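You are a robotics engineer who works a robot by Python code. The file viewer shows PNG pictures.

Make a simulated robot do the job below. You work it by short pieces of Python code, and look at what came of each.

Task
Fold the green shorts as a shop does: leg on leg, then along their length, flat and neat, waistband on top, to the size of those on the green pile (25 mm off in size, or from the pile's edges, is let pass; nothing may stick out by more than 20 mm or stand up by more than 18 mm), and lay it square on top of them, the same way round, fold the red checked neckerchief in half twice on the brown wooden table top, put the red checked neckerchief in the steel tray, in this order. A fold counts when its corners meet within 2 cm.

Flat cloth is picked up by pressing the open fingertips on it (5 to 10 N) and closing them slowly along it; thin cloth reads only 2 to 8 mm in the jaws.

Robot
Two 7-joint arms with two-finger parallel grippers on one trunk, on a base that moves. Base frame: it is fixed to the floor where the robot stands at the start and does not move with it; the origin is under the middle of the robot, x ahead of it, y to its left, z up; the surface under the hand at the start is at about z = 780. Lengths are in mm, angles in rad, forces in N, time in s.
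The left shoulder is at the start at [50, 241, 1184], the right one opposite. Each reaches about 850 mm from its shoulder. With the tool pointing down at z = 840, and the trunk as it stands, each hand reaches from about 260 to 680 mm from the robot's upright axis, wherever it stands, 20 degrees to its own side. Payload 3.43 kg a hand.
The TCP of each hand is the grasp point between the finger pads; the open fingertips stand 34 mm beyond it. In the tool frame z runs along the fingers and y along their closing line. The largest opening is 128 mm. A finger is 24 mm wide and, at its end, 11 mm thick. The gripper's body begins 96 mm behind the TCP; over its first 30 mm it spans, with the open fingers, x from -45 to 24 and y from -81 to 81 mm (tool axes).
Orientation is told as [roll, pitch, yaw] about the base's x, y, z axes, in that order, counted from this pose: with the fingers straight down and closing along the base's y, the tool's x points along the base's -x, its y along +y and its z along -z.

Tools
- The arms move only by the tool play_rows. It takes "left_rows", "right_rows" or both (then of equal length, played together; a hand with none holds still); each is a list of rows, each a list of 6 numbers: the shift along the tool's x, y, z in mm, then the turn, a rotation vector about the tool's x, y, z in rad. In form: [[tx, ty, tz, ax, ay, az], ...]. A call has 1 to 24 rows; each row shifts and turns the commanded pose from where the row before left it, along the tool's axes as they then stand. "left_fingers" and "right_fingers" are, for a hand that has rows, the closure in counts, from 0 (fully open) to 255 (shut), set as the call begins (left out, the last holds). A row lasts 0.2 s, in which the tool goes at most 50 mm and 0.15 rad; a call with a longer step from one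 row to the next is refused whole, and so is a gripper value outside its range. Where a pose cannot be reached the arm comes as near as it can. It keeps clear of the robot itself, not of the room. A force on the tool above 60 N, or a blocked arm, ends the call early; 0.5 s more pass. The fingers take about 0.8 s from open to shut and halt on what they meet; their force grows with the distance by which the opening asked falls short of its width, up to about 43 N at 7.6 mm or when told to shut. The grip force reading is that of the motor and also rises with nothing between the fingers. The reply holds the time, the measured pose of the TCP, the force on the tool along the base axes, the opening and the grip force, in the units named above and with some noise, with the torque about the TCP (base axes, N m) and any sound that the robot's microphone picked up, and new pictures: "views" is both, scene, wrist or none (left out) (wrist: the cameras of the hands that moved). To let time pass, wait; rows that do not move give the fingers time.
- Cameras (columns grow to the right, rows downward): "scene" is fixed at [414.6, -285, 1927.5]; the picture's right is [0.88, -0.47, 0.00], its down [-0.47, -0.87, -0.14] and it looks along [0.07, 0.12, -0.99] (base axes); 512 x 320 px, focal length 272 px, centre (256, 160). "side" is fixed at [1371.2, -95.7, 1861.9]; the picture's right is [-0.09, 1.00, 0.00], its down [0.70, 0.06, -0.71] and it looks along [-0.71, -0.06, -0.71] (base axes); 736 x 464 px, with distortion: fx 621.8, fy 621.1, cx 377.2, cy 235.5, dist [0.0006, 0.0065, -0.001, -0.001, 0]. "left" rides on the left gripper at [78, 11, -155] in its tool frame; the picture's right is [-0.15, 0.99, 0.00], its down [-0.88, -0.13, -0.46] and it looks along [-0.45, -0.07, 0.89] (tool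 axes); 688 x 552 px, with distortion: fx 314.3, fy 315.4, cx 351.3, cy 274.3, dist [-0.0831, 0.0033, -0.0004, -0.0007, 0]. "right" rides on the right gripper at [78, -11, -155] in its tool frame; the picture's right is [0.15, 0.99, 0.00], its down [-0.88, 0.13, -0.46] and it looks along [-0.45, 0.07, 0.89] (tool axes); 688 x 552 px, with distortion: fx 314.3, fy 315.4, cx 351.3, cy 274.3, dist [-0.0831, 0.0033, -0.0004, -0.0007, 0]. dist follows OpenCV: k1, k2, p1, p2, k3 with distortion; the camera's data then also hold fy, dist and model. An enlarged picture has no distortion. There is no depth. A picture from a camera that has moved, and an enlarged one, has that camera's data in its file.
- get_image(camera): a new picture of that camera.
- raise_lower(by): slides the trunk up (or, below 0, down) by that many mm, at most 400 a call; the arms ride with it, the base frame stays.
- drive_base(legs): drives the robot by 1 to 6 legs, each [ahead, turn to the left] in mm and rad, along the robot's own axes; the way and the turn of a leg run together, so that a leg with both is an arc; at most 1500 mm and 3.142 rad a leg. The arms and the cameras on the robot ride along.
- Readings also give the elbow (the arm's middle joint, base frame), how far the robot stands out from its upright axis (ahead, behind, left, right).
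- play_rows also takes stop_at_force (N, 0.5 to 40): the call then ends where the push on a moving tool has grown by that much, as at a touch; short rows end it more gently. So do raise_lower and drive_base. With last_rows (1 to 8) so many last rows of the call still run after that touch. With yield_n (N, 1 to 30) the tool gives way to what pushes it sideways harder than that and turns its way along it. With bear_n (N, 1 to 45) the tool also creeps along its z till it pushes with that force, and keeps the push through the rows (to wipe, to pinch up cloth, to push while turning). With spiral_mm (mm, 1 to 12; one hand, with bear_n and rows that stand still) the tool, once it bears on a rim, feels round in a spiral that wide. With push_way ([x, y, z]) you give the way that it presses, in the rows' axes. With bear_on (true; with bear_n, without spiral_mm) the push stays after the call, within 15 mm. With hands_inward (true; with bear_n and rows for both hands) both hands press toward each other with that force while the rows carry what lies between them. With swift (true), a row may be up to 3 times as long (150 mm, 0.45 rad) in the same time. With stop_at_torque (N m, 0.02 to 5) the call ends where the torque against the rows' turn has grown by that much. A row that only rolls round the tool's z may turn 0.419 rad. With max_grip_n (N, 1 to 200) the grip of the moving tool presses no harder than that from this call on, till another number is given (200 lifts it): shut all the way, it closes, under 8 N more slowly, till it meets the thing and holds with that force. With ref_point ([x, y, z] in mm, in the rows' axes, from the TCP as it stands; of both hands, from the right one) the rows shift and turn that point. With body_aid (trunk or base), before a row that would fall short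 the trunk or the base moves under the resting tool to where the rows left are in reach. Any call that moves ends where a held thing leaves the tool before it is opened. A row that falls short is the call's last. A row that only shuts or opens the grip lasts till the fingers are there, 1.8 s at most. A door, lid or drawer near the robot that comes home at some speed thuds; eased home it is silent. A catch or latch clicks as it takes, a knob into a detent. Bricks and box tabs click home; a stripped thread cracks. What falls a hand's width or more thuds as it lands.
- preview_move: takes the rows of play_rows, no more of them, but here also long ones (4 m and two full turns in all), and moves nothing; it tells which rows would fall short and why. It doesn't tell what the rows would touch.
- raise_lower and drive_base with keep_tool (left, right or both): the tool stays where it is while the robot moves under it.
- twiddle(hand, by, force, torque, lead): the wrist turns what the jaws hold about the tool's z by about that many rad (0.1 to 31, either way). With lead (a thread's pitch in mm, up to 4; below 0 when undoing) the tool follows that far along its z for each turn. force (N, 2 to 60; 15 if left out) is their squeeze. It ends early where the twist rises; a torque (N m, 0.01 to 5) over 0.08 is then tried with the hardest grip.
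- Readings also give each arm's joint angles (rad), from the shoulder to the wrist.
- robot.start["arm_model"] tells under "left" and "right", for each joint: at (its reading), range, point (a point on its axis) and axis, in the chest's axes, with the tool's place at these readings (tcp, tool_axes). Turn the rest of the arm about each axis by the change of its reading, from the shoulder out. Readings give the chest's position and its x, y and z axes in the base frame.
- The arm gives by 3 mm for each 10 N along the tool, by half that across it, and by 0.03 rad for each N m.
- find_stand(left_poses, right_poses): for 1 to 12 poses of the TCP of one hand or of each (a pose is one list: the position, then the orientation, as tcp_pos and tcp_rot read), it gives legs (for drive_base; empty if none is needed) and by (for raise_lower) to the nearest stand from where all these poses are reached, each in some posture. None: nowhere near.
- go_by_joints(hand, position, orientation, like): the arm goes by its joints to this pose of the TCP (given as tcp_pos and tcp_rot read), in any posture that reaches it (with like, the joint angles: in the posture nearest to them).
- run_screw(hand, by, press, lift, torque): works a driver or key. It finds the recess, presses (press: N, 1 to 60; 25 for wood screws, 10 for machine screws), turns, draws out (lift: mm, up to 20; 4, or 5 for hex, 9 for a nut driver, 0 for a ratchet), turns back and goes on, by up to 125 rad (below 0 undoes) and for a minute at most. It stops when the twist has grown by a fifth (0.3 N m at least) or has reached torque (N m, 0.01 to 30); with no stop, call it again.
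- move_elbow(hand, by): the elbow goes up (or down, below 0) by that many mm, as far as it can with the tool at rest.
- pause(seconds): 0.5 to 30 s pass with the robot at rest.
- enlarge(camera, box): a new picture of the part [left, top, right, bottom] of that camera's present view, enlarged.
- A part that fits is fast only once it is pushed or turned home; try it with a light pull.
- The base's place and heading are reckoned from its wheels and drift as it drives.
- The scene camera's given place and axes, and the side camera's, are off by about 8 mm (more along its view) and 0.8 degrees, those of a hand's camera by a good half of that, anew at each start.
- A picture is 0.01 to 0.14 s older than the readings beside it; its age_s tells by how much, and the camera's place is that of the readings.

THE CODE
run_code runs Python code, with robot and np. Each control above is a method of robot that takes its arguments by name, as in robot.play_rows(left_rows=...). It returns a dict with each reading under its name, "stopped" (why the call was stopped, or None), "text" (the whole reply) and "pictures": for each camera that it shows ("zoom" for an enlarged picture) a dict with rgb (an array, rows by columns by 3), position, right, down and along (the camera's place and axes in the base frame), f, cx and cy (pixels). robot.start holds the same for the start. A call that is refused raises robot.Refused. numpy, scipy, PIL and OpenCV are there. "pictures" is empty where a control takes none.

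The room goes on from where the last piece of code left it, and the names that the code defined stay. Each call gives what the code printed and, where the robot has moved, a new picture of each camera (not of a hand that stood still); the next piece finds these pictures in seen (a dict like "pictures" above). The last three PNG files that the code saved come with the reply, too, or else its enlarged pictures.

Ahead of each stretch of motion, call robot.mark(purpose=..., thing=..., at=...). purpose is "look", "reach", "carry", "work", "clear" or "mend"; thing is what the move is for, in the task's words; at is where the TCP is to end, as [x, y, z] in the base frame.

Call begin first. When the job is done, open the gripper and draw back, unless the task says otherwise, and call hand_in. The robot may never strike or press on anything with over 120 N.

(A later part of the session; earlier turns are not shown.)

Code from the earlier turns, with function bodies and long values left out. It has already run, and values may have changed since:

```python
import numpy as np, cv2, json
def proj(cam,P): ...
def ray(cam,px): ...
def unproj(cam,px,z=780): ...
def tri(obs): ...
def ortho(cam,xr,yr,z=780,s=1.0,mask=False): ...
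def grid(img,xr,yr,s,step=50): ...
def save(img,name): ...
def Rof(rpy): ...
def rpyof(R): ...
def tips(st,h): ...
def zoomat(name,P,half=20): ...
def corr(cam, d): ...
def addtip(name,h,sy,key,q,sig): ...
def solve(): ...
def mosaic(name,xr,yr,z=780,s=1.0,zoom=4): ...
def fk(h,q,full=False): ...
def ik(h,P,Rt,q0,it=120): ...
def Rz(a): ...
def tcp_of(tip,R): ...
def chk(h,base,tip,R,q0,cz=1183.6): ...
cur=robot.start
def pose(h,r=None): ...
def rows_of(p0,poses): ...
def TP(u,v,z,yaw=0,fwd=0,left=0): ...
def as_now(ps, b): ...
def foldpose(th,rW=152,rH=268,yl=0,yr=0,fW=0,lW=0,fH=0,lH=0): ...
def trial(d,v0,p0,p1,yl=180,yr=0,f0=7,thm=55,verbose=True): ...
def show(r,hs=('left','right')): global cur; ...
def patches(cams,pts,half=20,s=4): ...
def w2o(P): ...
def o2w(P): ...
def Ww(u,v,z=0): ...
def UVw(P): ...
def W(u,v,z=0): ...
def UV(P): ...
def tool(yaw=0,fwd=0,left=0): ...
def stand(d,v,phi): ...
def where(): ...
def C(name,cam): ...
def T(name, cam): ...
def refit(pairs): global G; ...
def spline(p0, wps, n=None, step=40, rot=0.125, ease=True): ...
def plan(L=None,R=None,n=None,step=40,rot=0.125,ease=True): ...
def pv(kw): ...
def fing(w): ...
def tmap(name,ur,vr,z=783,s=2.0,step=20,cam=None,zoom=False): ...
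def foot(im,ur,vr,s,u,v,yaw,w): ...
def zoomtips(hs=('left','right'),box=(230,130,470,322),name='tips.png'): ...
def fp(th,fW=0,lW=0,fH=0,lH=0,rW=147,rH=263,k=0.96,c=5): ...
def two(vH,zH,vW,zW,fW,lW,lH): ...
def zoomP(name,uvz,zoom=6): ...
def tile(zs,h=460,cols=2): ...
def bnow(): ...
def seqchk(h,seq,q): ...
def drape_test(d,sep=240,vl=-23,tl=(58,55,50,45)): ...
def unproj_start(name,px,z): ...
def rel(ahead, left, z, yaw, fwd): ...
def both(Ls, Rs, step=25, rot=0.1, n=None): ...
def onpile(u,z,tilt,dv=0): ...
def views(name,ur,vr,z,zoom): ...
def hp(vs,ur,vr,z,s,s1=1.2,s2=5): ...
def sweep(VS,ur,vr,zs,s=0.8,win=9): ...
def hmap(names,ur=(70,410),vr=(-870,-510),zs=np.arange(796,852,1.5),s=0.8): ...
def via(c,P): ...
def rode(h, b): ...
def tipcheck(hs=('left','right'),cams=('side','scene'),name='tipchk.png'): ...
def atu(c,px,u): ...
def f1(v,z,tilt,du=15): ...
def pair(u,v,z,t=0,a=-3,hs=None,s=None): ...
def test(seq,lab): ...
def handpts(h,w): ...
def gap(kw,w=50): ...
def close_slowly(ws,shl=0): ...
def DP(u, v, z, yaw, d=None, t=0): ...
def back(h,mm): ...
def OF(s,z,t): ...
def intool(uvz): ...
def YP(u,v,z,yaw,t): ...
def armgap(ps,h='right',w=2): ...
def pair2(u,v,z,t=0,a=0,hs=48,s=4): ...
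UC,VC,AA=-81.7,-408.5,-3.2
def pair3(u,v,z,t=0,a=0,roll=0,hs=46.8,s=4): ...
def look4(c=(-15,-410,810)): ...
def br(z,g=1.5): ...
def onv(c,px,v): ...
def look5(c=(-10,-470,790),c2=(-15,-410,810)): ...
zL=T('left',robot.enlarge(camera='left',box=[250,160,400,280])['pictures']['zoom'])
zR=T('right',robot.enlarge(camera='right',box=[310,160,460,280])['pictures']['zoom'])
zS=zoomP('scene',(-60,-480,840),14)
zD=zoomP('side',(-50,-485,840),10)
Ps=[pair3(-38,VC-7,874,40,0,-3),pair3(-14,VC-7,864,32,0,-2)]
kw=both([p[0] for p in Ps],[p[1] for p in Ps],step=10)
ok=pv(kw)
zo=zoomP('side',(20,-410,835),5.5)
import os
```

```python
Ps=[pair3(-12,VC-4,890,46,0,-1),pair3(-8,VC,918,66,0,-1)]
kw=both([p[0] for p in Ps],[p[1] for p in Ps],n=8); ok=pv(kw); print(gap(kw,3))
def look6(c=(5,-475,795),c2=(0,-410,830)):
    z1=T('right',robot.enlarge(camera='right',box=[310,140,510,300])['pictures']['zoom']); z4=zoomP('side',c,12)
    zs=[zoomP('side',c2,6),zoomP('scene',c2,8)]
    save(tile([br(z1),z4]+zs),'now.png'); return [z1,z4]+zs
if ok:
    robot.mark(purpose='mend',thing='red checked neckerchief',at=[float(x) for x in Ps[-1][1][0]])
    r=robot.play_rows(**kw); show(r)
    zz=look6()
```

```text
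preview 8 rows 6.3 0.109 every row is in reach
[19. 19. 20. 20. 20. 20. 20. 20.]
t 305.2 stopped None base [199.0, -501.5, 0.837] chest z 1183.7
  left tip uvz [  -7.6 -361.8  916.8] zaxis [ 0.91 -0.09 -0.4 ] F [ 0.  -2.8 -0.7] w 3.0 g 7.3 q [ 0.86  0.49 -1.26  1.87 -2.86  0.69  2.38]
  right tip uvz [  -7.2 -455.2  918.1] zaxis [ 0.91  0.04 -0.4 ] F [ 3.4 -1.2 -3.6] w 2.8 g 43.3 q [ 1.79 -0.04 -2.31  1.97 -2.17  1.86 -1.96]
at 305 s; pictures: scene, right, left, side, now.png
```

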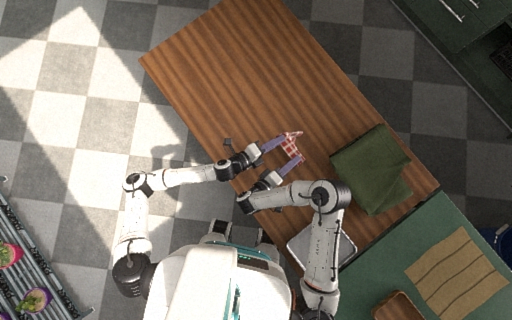

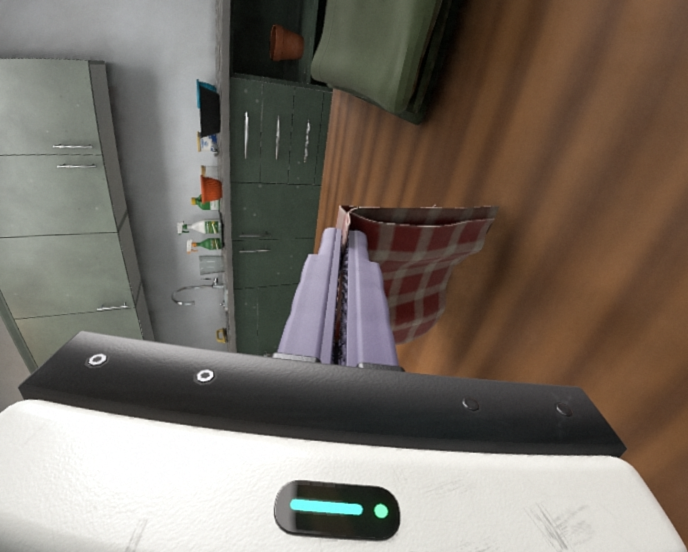

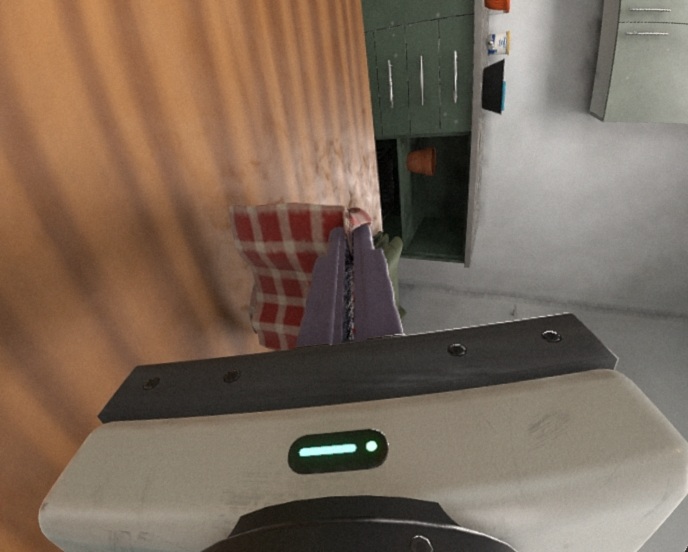

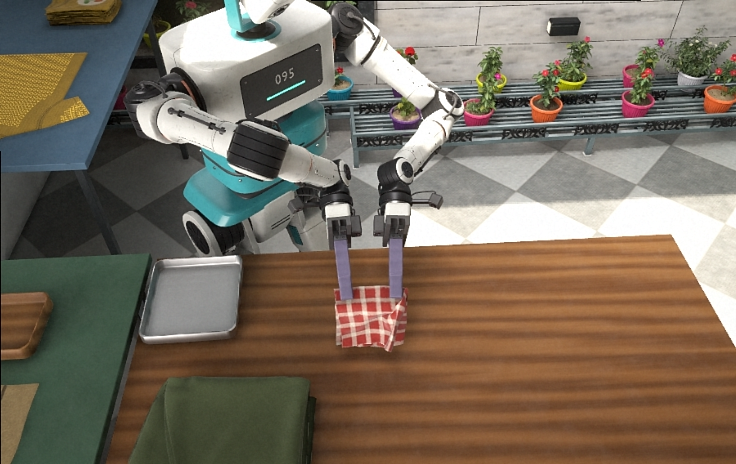

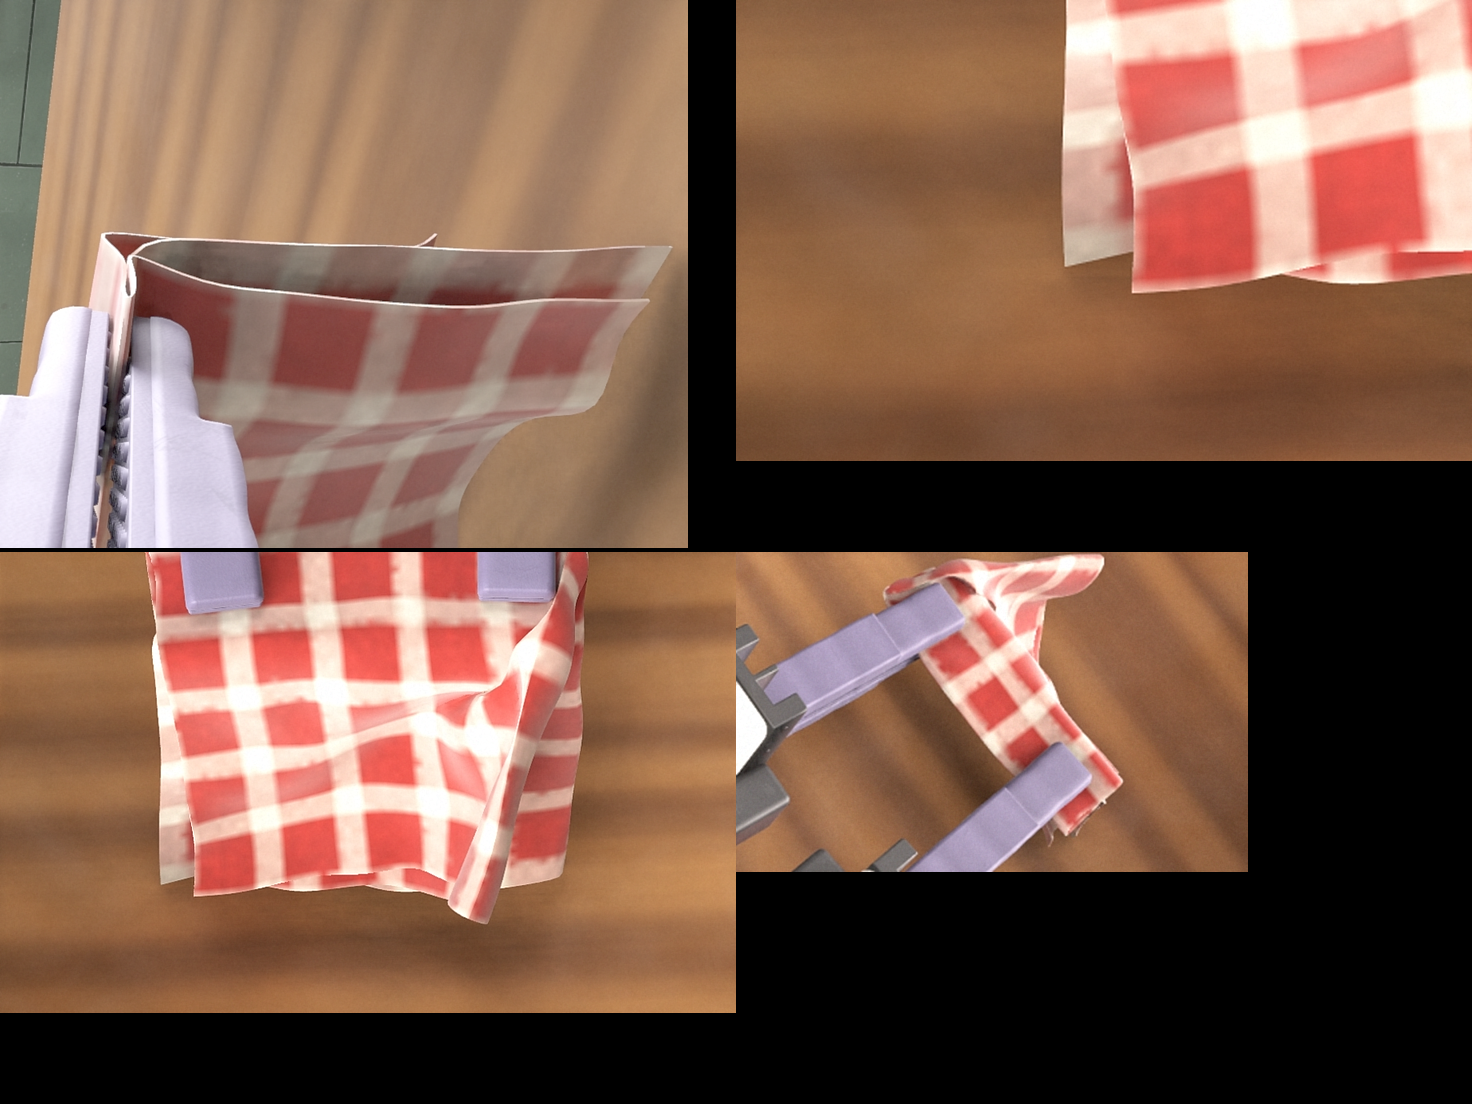

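```python
show(cur)
zs=look6()
save(robot.get_image(camera='side')['pictures']['side']['rgb'],'side.png')
save(tile([T('left',robot.get_image(camera='left')['pictures']['left']),T('right',robot.get_image(camera='right')['pictures']['right'])]),'hands.png')
```

```text
t 305.2 stopped None base [199.0, -501.5, 0.837] chest z 1183.7
  left tip uvz [  -7.6 -361.8  916.8] zaxis [ 0.91 -0.09 -0.4 ] F [ 0.  -2.8 -0.7] w 3.0 g 7.3 q [ 0.86  0.49 -1.26  1.87 -2.86  0.69  2.38]
  right tip uvz [  -7.2 -455.2  918.1] zaxis [ 0.91  0.04 -0.4 ] F [ 3.4 -1.2 -3.6] w 2.8 g 43.3 q [ 1.79 -0.04 -2.31  1.97 -2.17  1.86 -1.96]
at 306 s; pictures: now.png, side.png, hands.png
```

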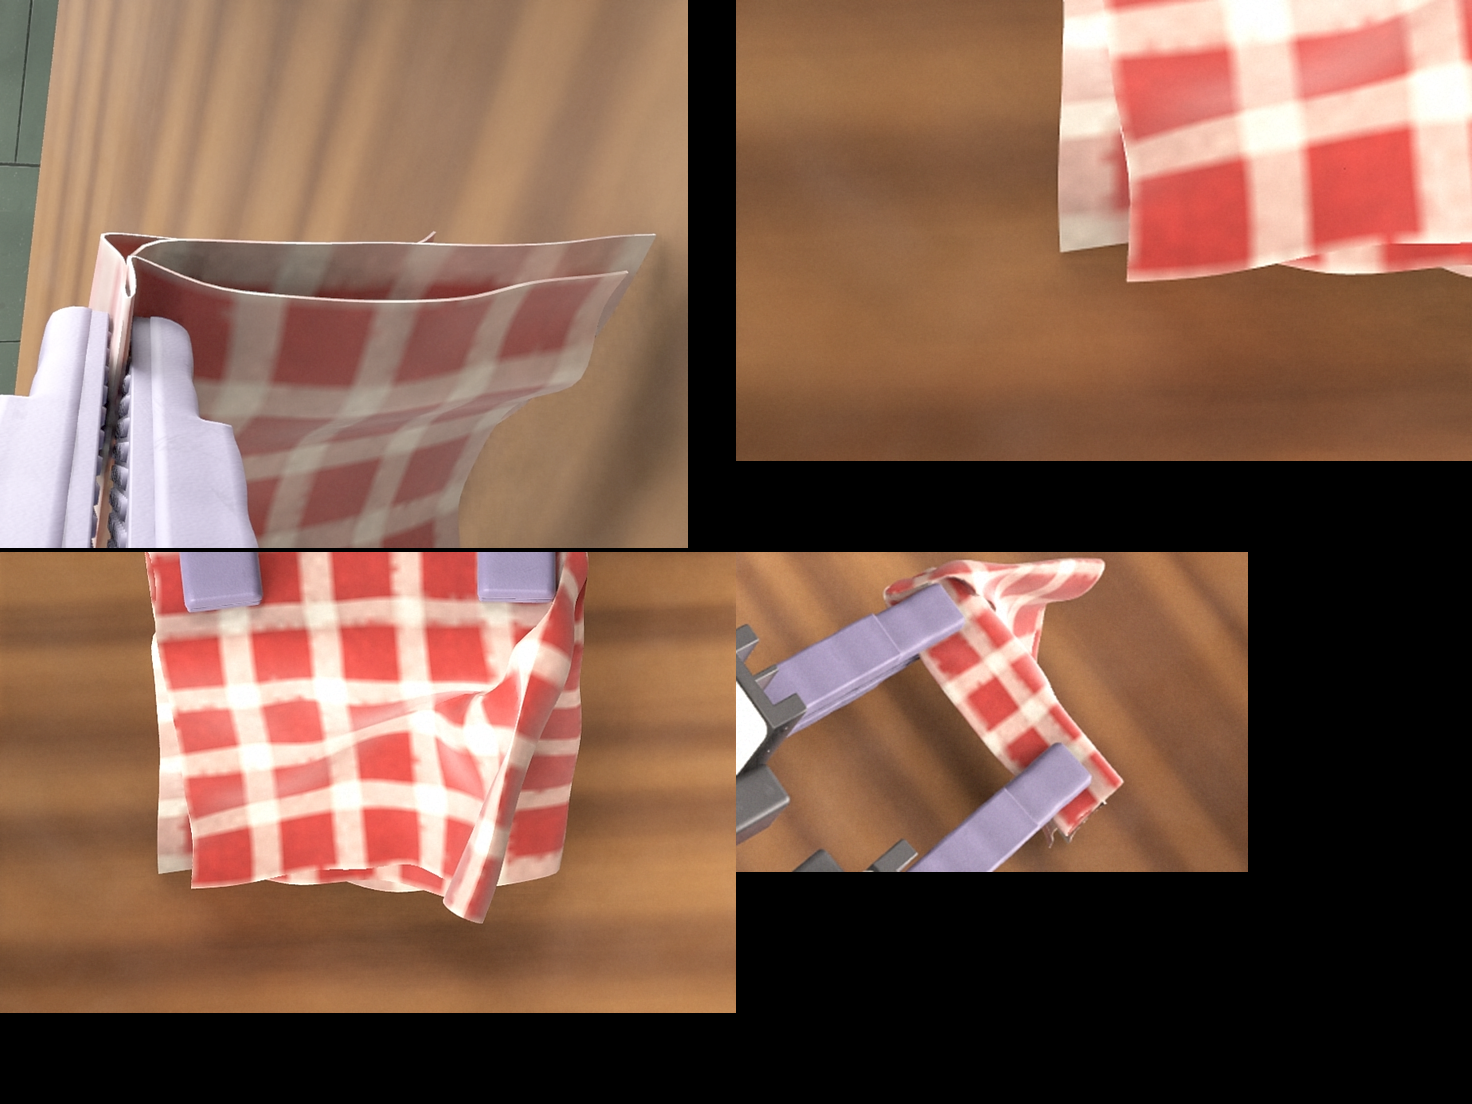

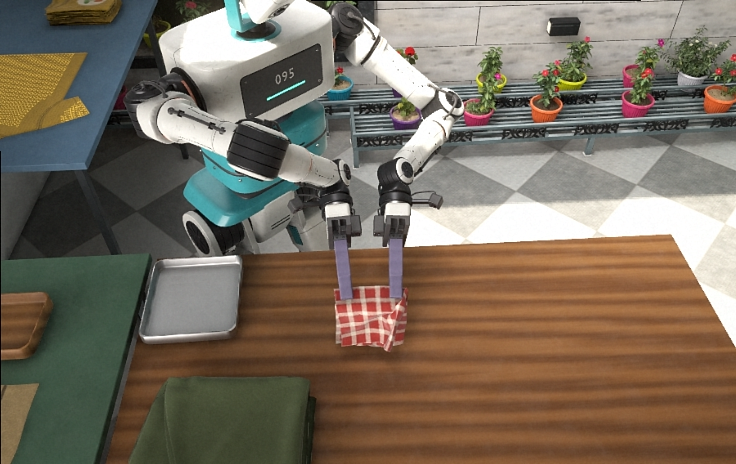

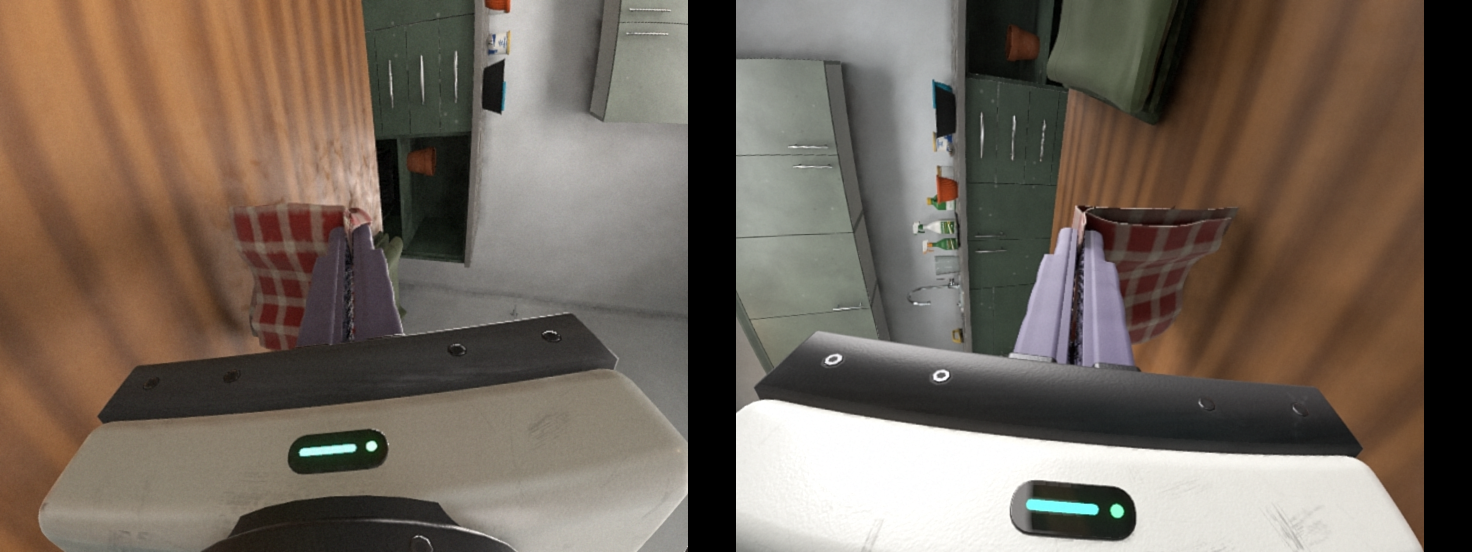

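```python
z1,z4,z5,z6=zs
NL=tri([(z1,(655,235)),(z4,(324,251))]); print('NL',NL.round(1), proj(z1,NL).round(), proj(z4,NL).round())
for nm,px in (('NR',(628,272)),):
    for zz in (785,790,795,800,805,810): print(nm,zz,unproj(z1,px,zz).round(1))
for zz in (790,795,800,805,810): 
    p=unproj(z4,(392,281),zz); print('FR',p.round(1),proj(z1,p).round())
Mf=tri([(z5,(465,365)),(z6,(366,14))]); print('Mfar',Mf.round(1))
zl=T('left',robot.enlarge(camera='left',box=[200,170,400,370])['pictures']['zoom'])
save(br(zl)['rgb'],'l.png')
```

```text
NL [  -3.4 -483.8  781.9] [656. 231.] [329. 250.]
NR 785 [  -3.  -473.4  785. ]
NR 790 [  -6.9 -475.   790. ]
NR 795 [ -10.8 -476.6  795. ]
NR 800 [ -14.7 -478.2  800. ]
NR 805 [ -18.6 -479.8  805. ]
NR 810 [ -22.5 -481.4  810. ]
FR [   9.4 -472.9  790. ] [575. 255.]
FR [  12.9 -472.8  795. ] [550. 250.]
FR [  16.4 -472.7  800. ] [525. 245.]
FR [  19.9 -472.5  805. ] [501. 240.]
FR [  23.4 -472.4  810. ] [476. 235.]
Mfar [  79.7 -385.2  866.8]
at 306 s; pictures: l.png
```

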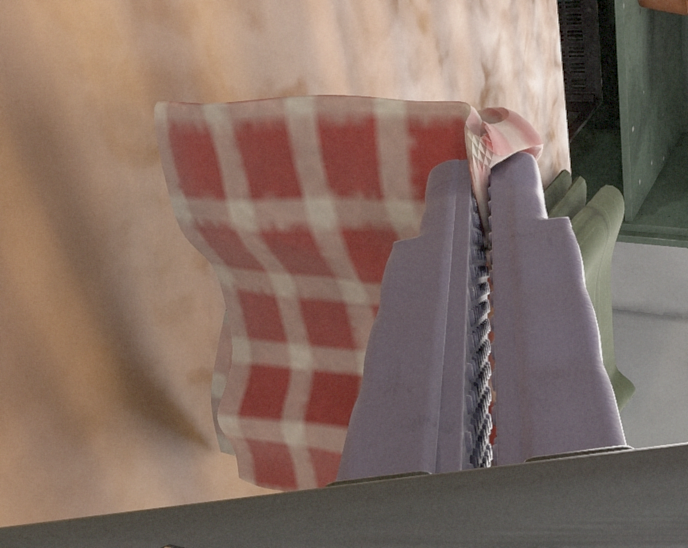

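```python
print(z6['position'].round(), z5['position'].round(), z1['position'].round())
for zz in (795,805,812,819,826):
    p=unproj(z4,(392,281),zz); print('FR',p.round(1),proj(z1,p).round(),proj(z6,p).round())
print('NL',proj(z6,NL).round())
for zz in (785,795,805): print('NR',zz,proj(z6,unproj(z1,(628,272),zz)).round())
z7=zoomP('scene',(5,-470,830),16); 
im=z7['rgb'].copy()
for zz in (795,805,812,819):
    p=unproj(z4,(392,281),zz); print(zz,proj(z7,p).round())
print('NL',proj(z7,NL).round())
for zz in (785,795,805): print('NR',zz,proj(z7,unproj(z1,(628,272),zz)).round())
z8=T('right',robot.enlarge(camera='right',box=[395,180,475,244])['pictures']['zoom'])
save(tile([z7,br(z8)]),'now.png')
```

```text
[-217. -486. 1929.] [ 755. -446. 1858.] [-170. -541.  999.]
FR [  12.9 -472.8  795. ] [550. 250.] [348. 251.]
FR [  19.9 -472.5  805. ] [501. 240.] [361. 240.]
FR [  24.8 -472.4  812. ] [466. 233.] [370. 232.]
FR [  29.7 -472.2  819. ] [432. 227.] [380. 224.]
FR [  34.6 -472.   826. ] [398. 220.] [389. 216.]
NL [333. 289.]
NR 785 [322. 272.]
NR 795 [317. 284.]
NR 805 [312. 295.]
795 [280. 181.]
805 [306. 160.]
812 [325. 144.]
819 [344. 128.]
NL [250. 258.]
NR 785 [229. 224.]
NR 795 [218. 247.]
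NR 805 [207. 271.]
at 306 s; pictures: now.png
```

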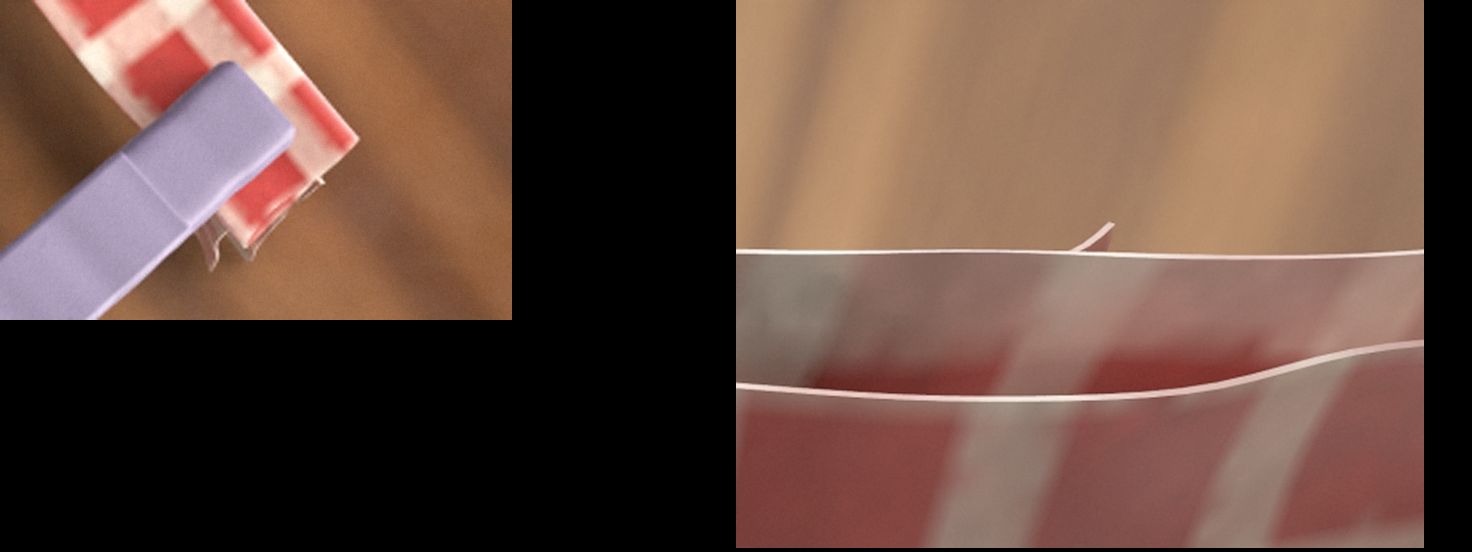

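```python
za=T('right',robot.enlarge(camera='right',box=[310,195,410,275])['pictures']['zoom'])
zb=T('right',robot.enlarge(camera='right',box=[300,240,420,336])['pictures']['zoom'])
zc=zoomP('scene',(-20,-470,920),16)
zd=zoomP('side',(-10,-440,915),10)
save(tile([br(za),br(zb),zc,zd]),'now.png')
```

```text
at 306 s; pictures: now.png
```

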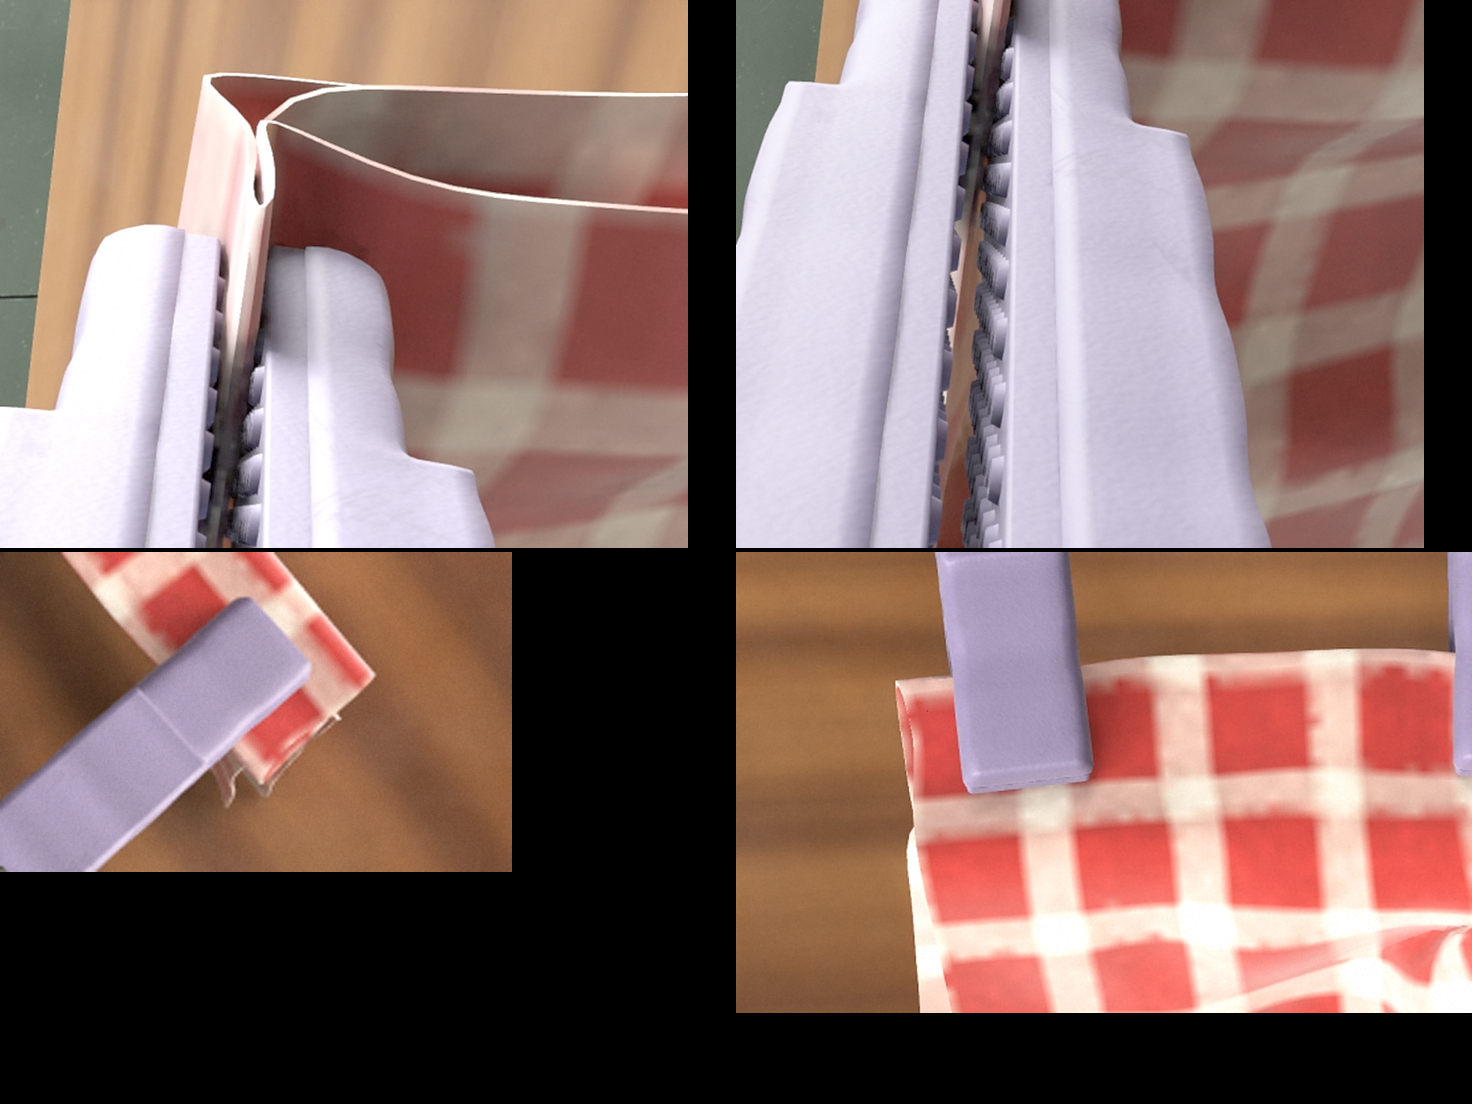

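```python
a=za['rgb'][60:240,170:380]
b=zd['rgb'][110:300,140:260]
A=cv2.resize(a,None,fx=4,fy=4,interpolation=cv2.INTER_CUBIC); B=cv2.resize(b,None,fx=3.8,fy=3.79,interpolation=cv2.INTER_CUBIC)
h=min(A.shape[0],B.shape[0]); save(np.hstack([A[:h],B[:h]]),'now.png')
for px in ((262,205),(262,168),(265,122),(208,75)):
    d=ray(za,px); t=(-479-za['position'][1])/d[1]; print(px,(za['position']+t*d).round(1))
```

```text
(262, 205) [ -27.5 -479.   927.7]
(262, 168) [ -20.  -479.   924.6]
(265, 122) [  -9.8 -479.   920. ]
(208, 75) [   1.5 -479.   920.8]
at 306 s; pictures: now.png
```

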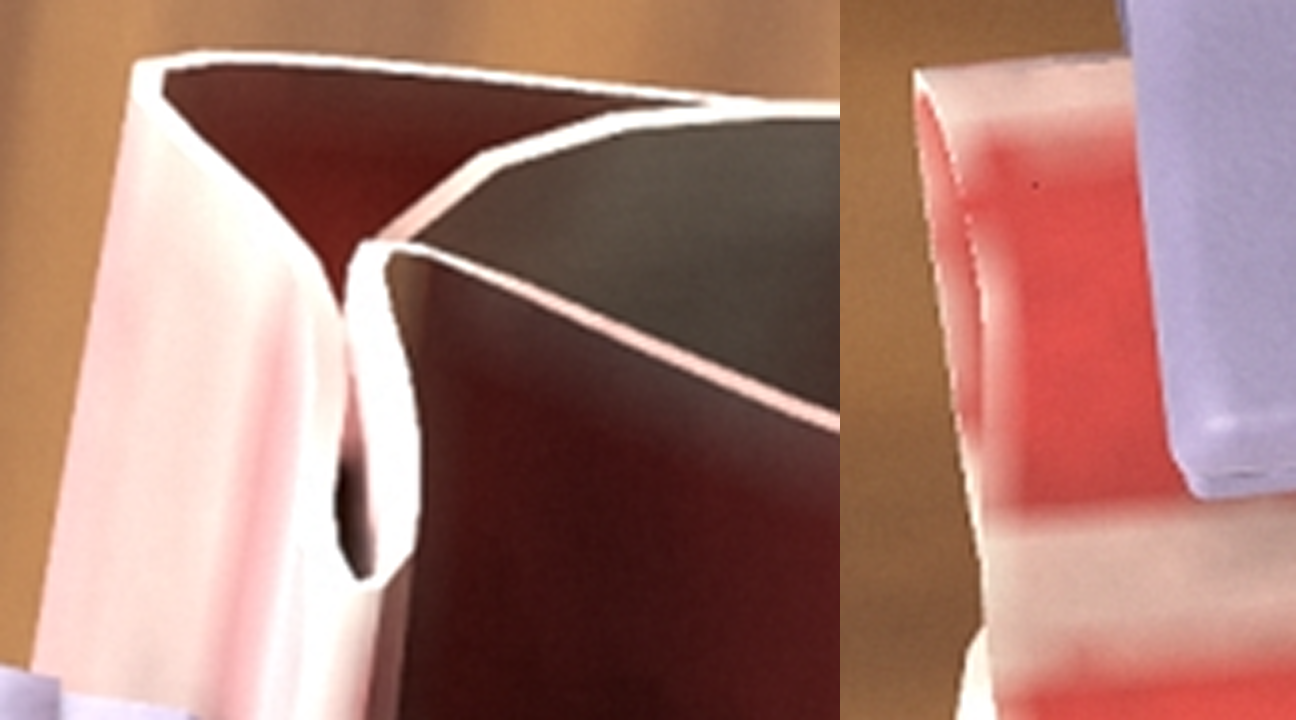

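```python
b=tuple(cur['robot x, y, heading'])
qs={h:np.array(cur[h+'_joint angles']) for h in('left','right')}
def reach(ps):
    out=[]
    for h,p in zip(('left','right'),ps):
        t=robot.preview_move(**{h+'_rows':rows_of(pose(h),[p])})['text']
        out.append('ok' if t.startswith('every') else t[:150])
    return out
for (u,z,t) in [(-60,900,66),(-90,900,66),(-110,890,55),(-130,890,55),(-160,915,40),(-180,915,35),(-190,797,25),(-210,797,25),(-190,797,35),(-30,782,0),(-10,782,0),(10,782,0),(30,782,0),(0,1020,0),(0,1020,15)]:
    print(u,z,t,reach(pair3(u,VC,z,t)))
```

```text
-60 900 66 ['ok', 'ok']
-90 900 66 ['ok', 'ok']
-110 890 55 ['ok', 'ok']
-130 890 55 ['ok', 'ok']
-160 915 40 ['ok', 'ok']
-180 915 35 ['ok', 'ok']
-190 797 25 ['ok', 'ok']
-210 797 25 ['ok', 'ok']
-190 797 35 ['ok', 'ok']
-30 782 0 ['ok', 'ok']
-10 782 0 ["left hand would fall short: row 1 (row 1: the arm would meet the robot's body; short by 5.0 mm and 0.052 rad; the last pose is in reach with the trunk", 'ok']
10 782 0 ["left hand would fall short: row 1 (row 1: the arm would meet the robot's body; short by 12.0 mm and 0.122 rad; no clear posture reaches the last pose ", 'ok']
30 782 0 ['left hand would fall short: row 1 (row 1: the arm is stretched; short by 20.0 mm and 0.175 rad; no clear posture reaches the last pose from here; it d', 'right hand would fall short: row 1 (row 1: joint 7 at its end (1 is at the shoulder); short by 7.0 mm and 0.052 rad; another posture of the arm reache']
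0 1020 0 ["left hand would fall short: row 1 (row 1: the arm would meet the robot's body; short by 7.0 mm and 0.052 rad; no clear posture reaches the last pose f", 'ok']
0 1020 15 ['ok', 'ok']
at 306 s; pictures: scene, side
```

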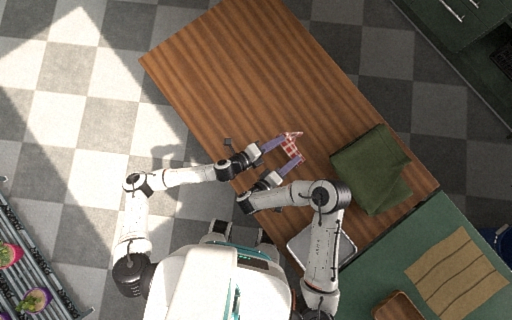

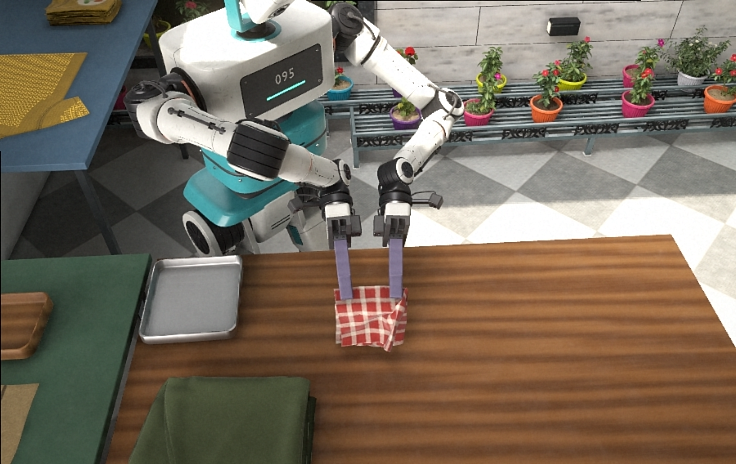

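```python
for (u,z,t) in [(-110,890,66),(-130,890,66),(-150,890,66),(-150,890,55),(-170,900,55),(-190,910,45),(-200,915,40),(-210,797,35),(-230,797,25),(-20,782,0)]:
    print(u,z,t,reach(pair3(u,VC,z,t)))
save(zoomP('scene',(240,-690,820),3.2)['rgb'],'now.png')
```

```text
-110 890 66 ['ok', 'ok']
-130 890 66 ['ok', "right hand would fall short: row 1 (row 1: the arm would meet the robot's body; short by 16.0 mm and 0.0 rad; the last pose is in reach with the trunk"]
-150 890 66 ['ok', "right hand would fall short: row 1 (row 1: the arm would meet the robot's body; short by 36.0 mm and 0.0 rad; no clear posture reaches the last pose f"]
-150 890 55 ['ok', 'ok']
-170 900 55 ['ok', 'ok']
-190 910 45 ['ok', 'ok']
-200 915 40 ['ok', 'ok']
-210 797 35 ['ok', 'ok']
-230 797 25 ['ok', 'ok']
-20 782 0 ['ok', 'ok']
at 306 s; pictures: scene, side, now.png
```

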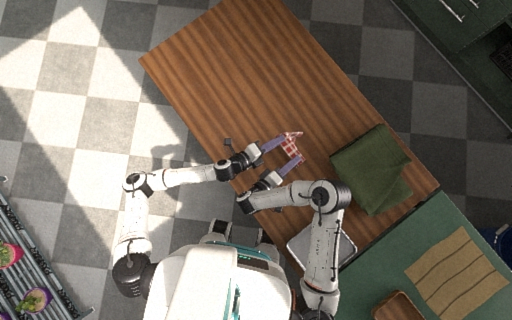

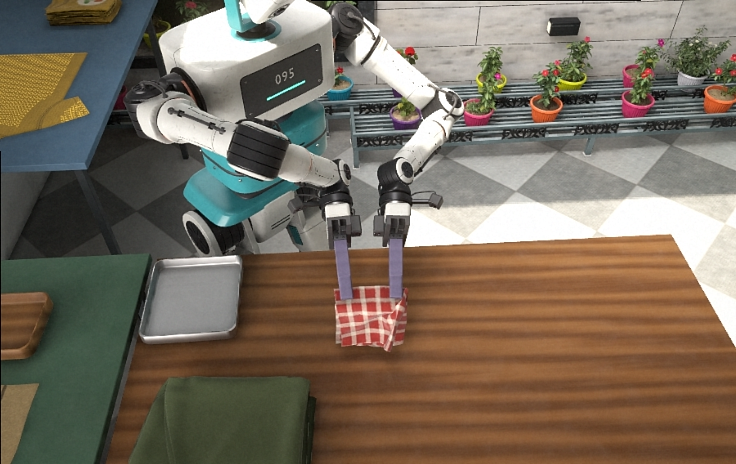

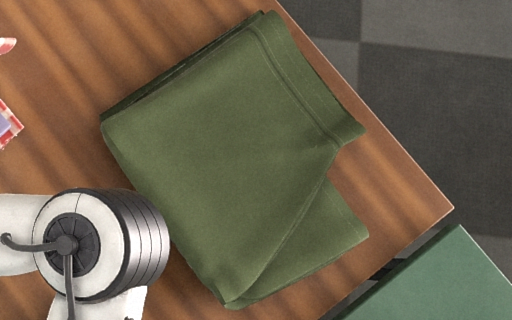

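```python
ws=[pair3(-70,VC,930,62,0,-0.5),pair3(-160,VC,928,54),pair3(-172,VC,917,53),pair3(-150,VC,903,59),pair3(-112,VC,892,66)]
kw=both([w[0] for w in ws],[w[1] for w in ws],n=24)
ok=pv(kw); print(gap(kw,3))
if ok:
    robot.mark(purpose='mend',thing='red checked neckerchief',at=[float(x) for x in ws[-1][1][0]])
    r=robot.play_rows(**kw); show(r)
    def look7(c,zm=6,box=[310,140,560,340]):
        z1=T('right',robot.enlarge(camera='right',box=box)['pictures']['zoom'])
        z2=T('left',robot.enlarge(camera='left',box=[688-box[2]+15,box[1],688-box[0]+15,box[3]])['pictures']['zoom'])
        zs=[zoomP('side',c,zm),zoomP('scene',c,7)]
        save(tile([br(z1),br(z2)]+zs),'now.png'); return [z1,z2]+zs
    zs=look7((-100,-410,830))
```

```text
preview 24 rows 12.7 0.042 every row is in reach
[20. 20. 20. 20. 20. 20. 20. 20. 20. 20. 20. 20. 20. 20. 20. 20. 20. 20. 20. 20. 20. 20. 20. 20.]
t 311.4 stopped None base [199.0, -501.5, 0.837] chest z 1183.9
  left tip uvz [-112.1 -361.5  891.1] zaxis [ 0.91 -0.09 -0.41] F [ 0.5 -3.3  0.9] w 3.0 g 7.2 q [ 0.32  0.61 -0.87  2.17 -2.86  0.73  2.  ]
  right tip uvz [-112.4 -455.6  892.4] zaxis [ 0.91  0.05 -0.41] F [ 0.   1.3 -1.6] w 2.8 g 43.3 q [ 1.66 -0.3  -2.25  1.91 -2.    2.   -1.76]
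at 312 s; pictures: scene, right, left, side, now.png
```

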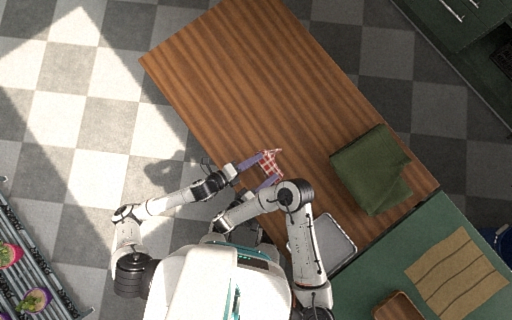

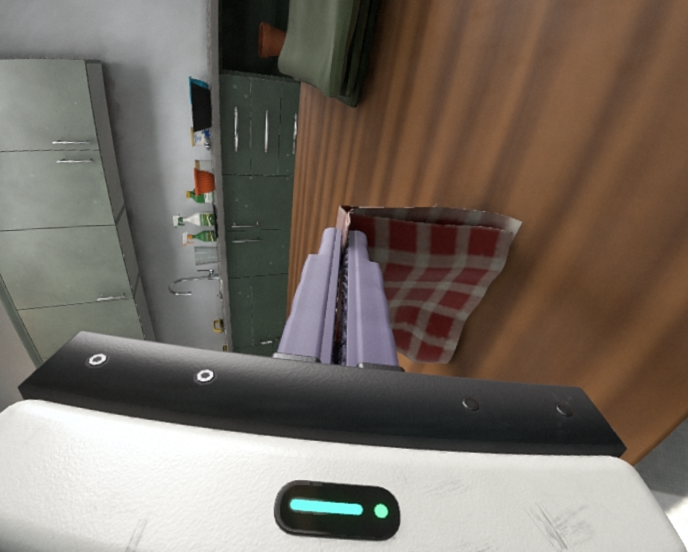

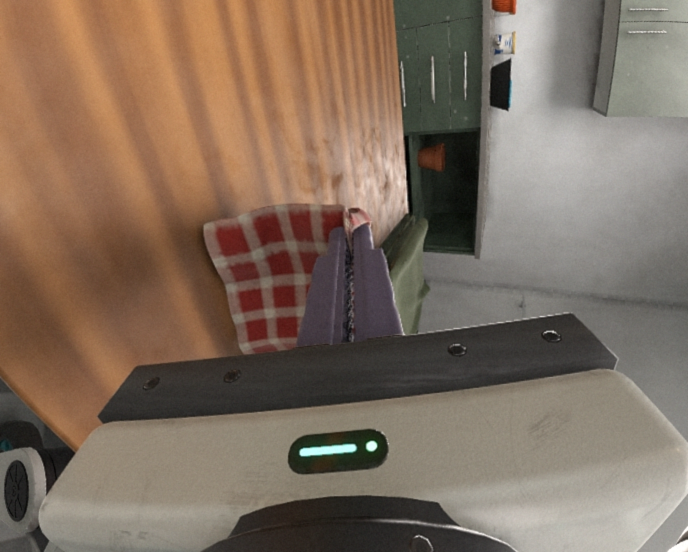

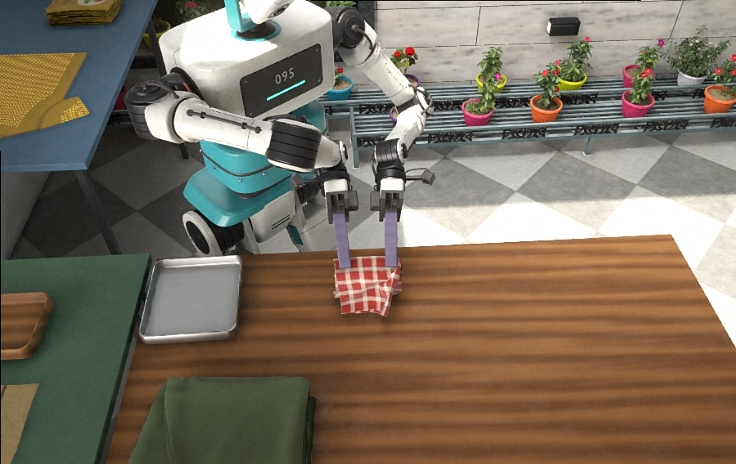

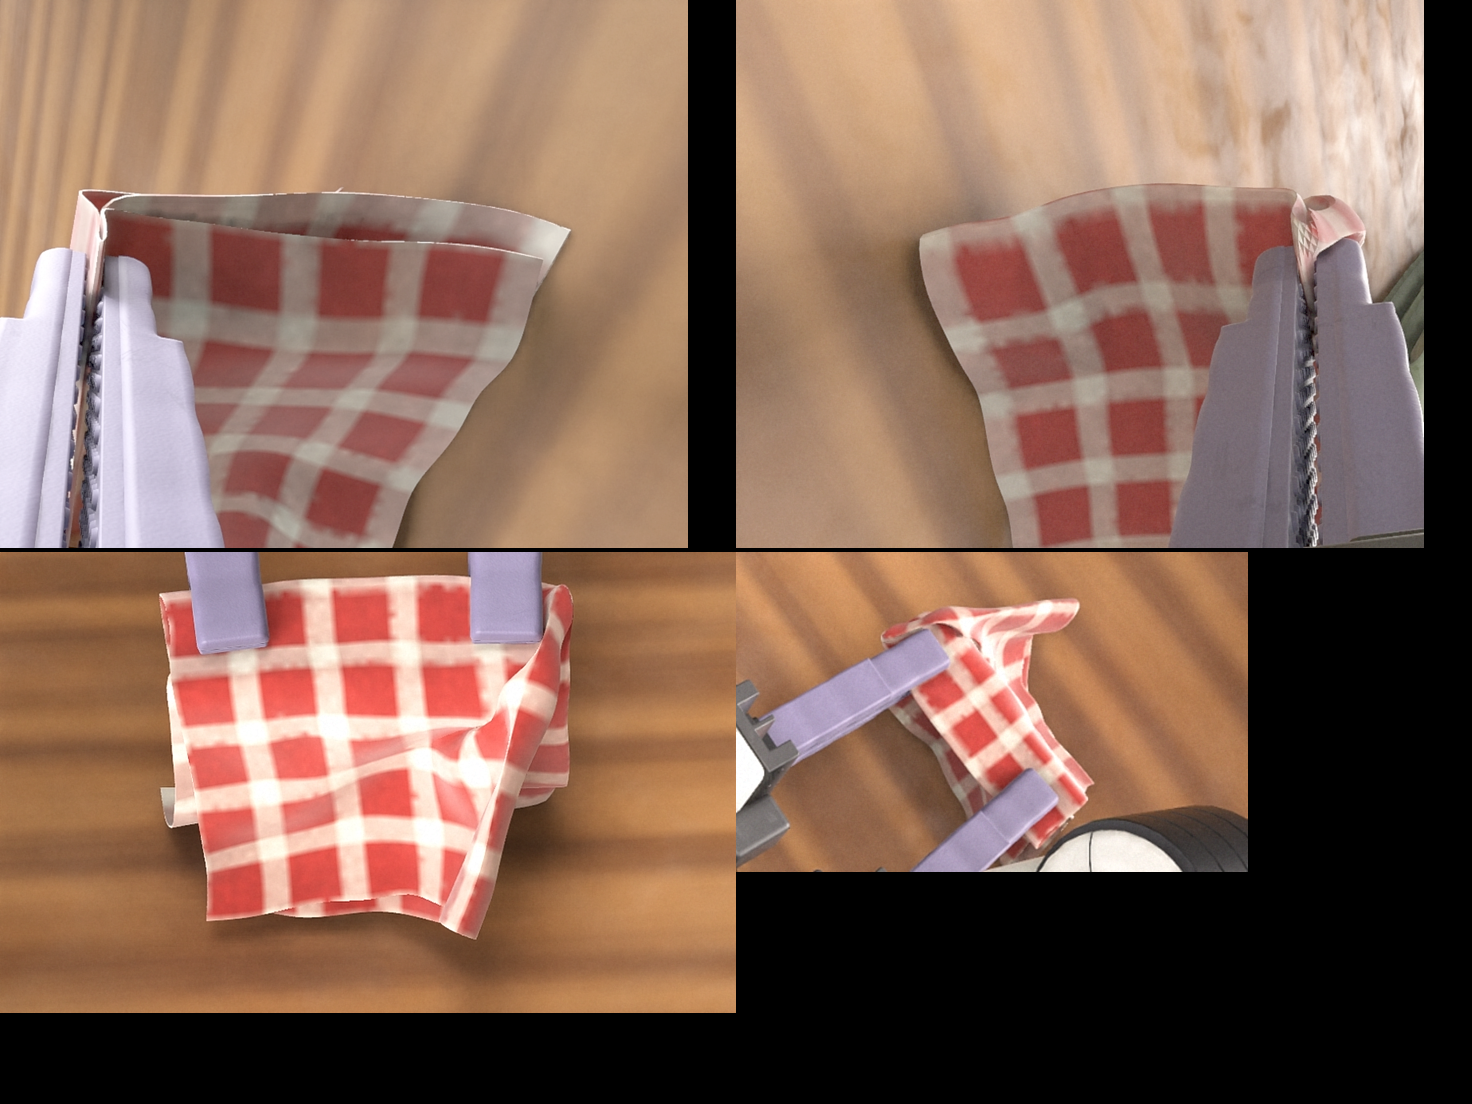

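```python
z1,z2,z3,z4=zs
print('NL',unproj(z1,(570,229),781).round(1),'NR',unproj(z1,(542,260),783).round(1),'Mn',unproj(z2,(185,237),785).round(1))
print('FR',tri([(z1,(341,188)),(z3,(208,369))]).round(1))
print('Mf',tri([(z3,(462,380)),(z4,(342,52))]).round(1))
print('heel',unproj(z3,(170,274),785).round(1))
```

```text
NL [-146.7 -485.9  781. ] NR [-144.6 -476.5  783. ] Mn [-134.1 -342.7  785. ]
FR [ -74.1 -470.6  791.2]
Mf [ -23.4 -384.4  842.8]
heel [-123.8 -484.8  785. ]
at 312 s; pictures: none, as the robot has not moved
```

```python
ws=[pair3(-113,VC,880,66),pair3(-132,VC,850,59),pair3(-160,VC,821,49),pair3(-184,VC,803,41)]
kw=both([w[0] for w in ws],[w[1] for w in ws],n=14)
ok=pv(kw); print(gap(kw,3))
if ok:
    robot.mark(purpose='mend',thing='red checked neckerchief',at=[float(x) for x in ws[-1][1][0]])
    r=robot.play_rows(**kw); show(r)
    zs=look7((-130,-410,795),box=[280,110,500,286])
```

```text
preview 14 rows 9.5 0.047 every row is in reach
[20. 20. 20. 20. 20. 20. 20. 20. 20. 20. 20. 20. 20. 20.]
t 315.1 stopped None base [199.0, -501.5, 0.837] chest z 1183.7
  left tip uvz [-184.3 -362.1  803.6] zaxis [ 0.65 -0.08 -0.75] F [-0.2 -1.5  0.4] w 3.0 g 7.2 q [ 0.33  0.63 -0.88  2.2  -2.65  1.15  1.93]
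  right tip uvz [-183.9 -455.3  803. ] zaxis [ 0.66  0.06 -0.75] F [ 1.1  0.3 -0.8] w 2.8 g 43.2 q [ 1.53 -0.22 -2.16  1.92 -2.05  1.74 -1.76]
at 315 s; pictures: scene, right, left, side, now.png
```

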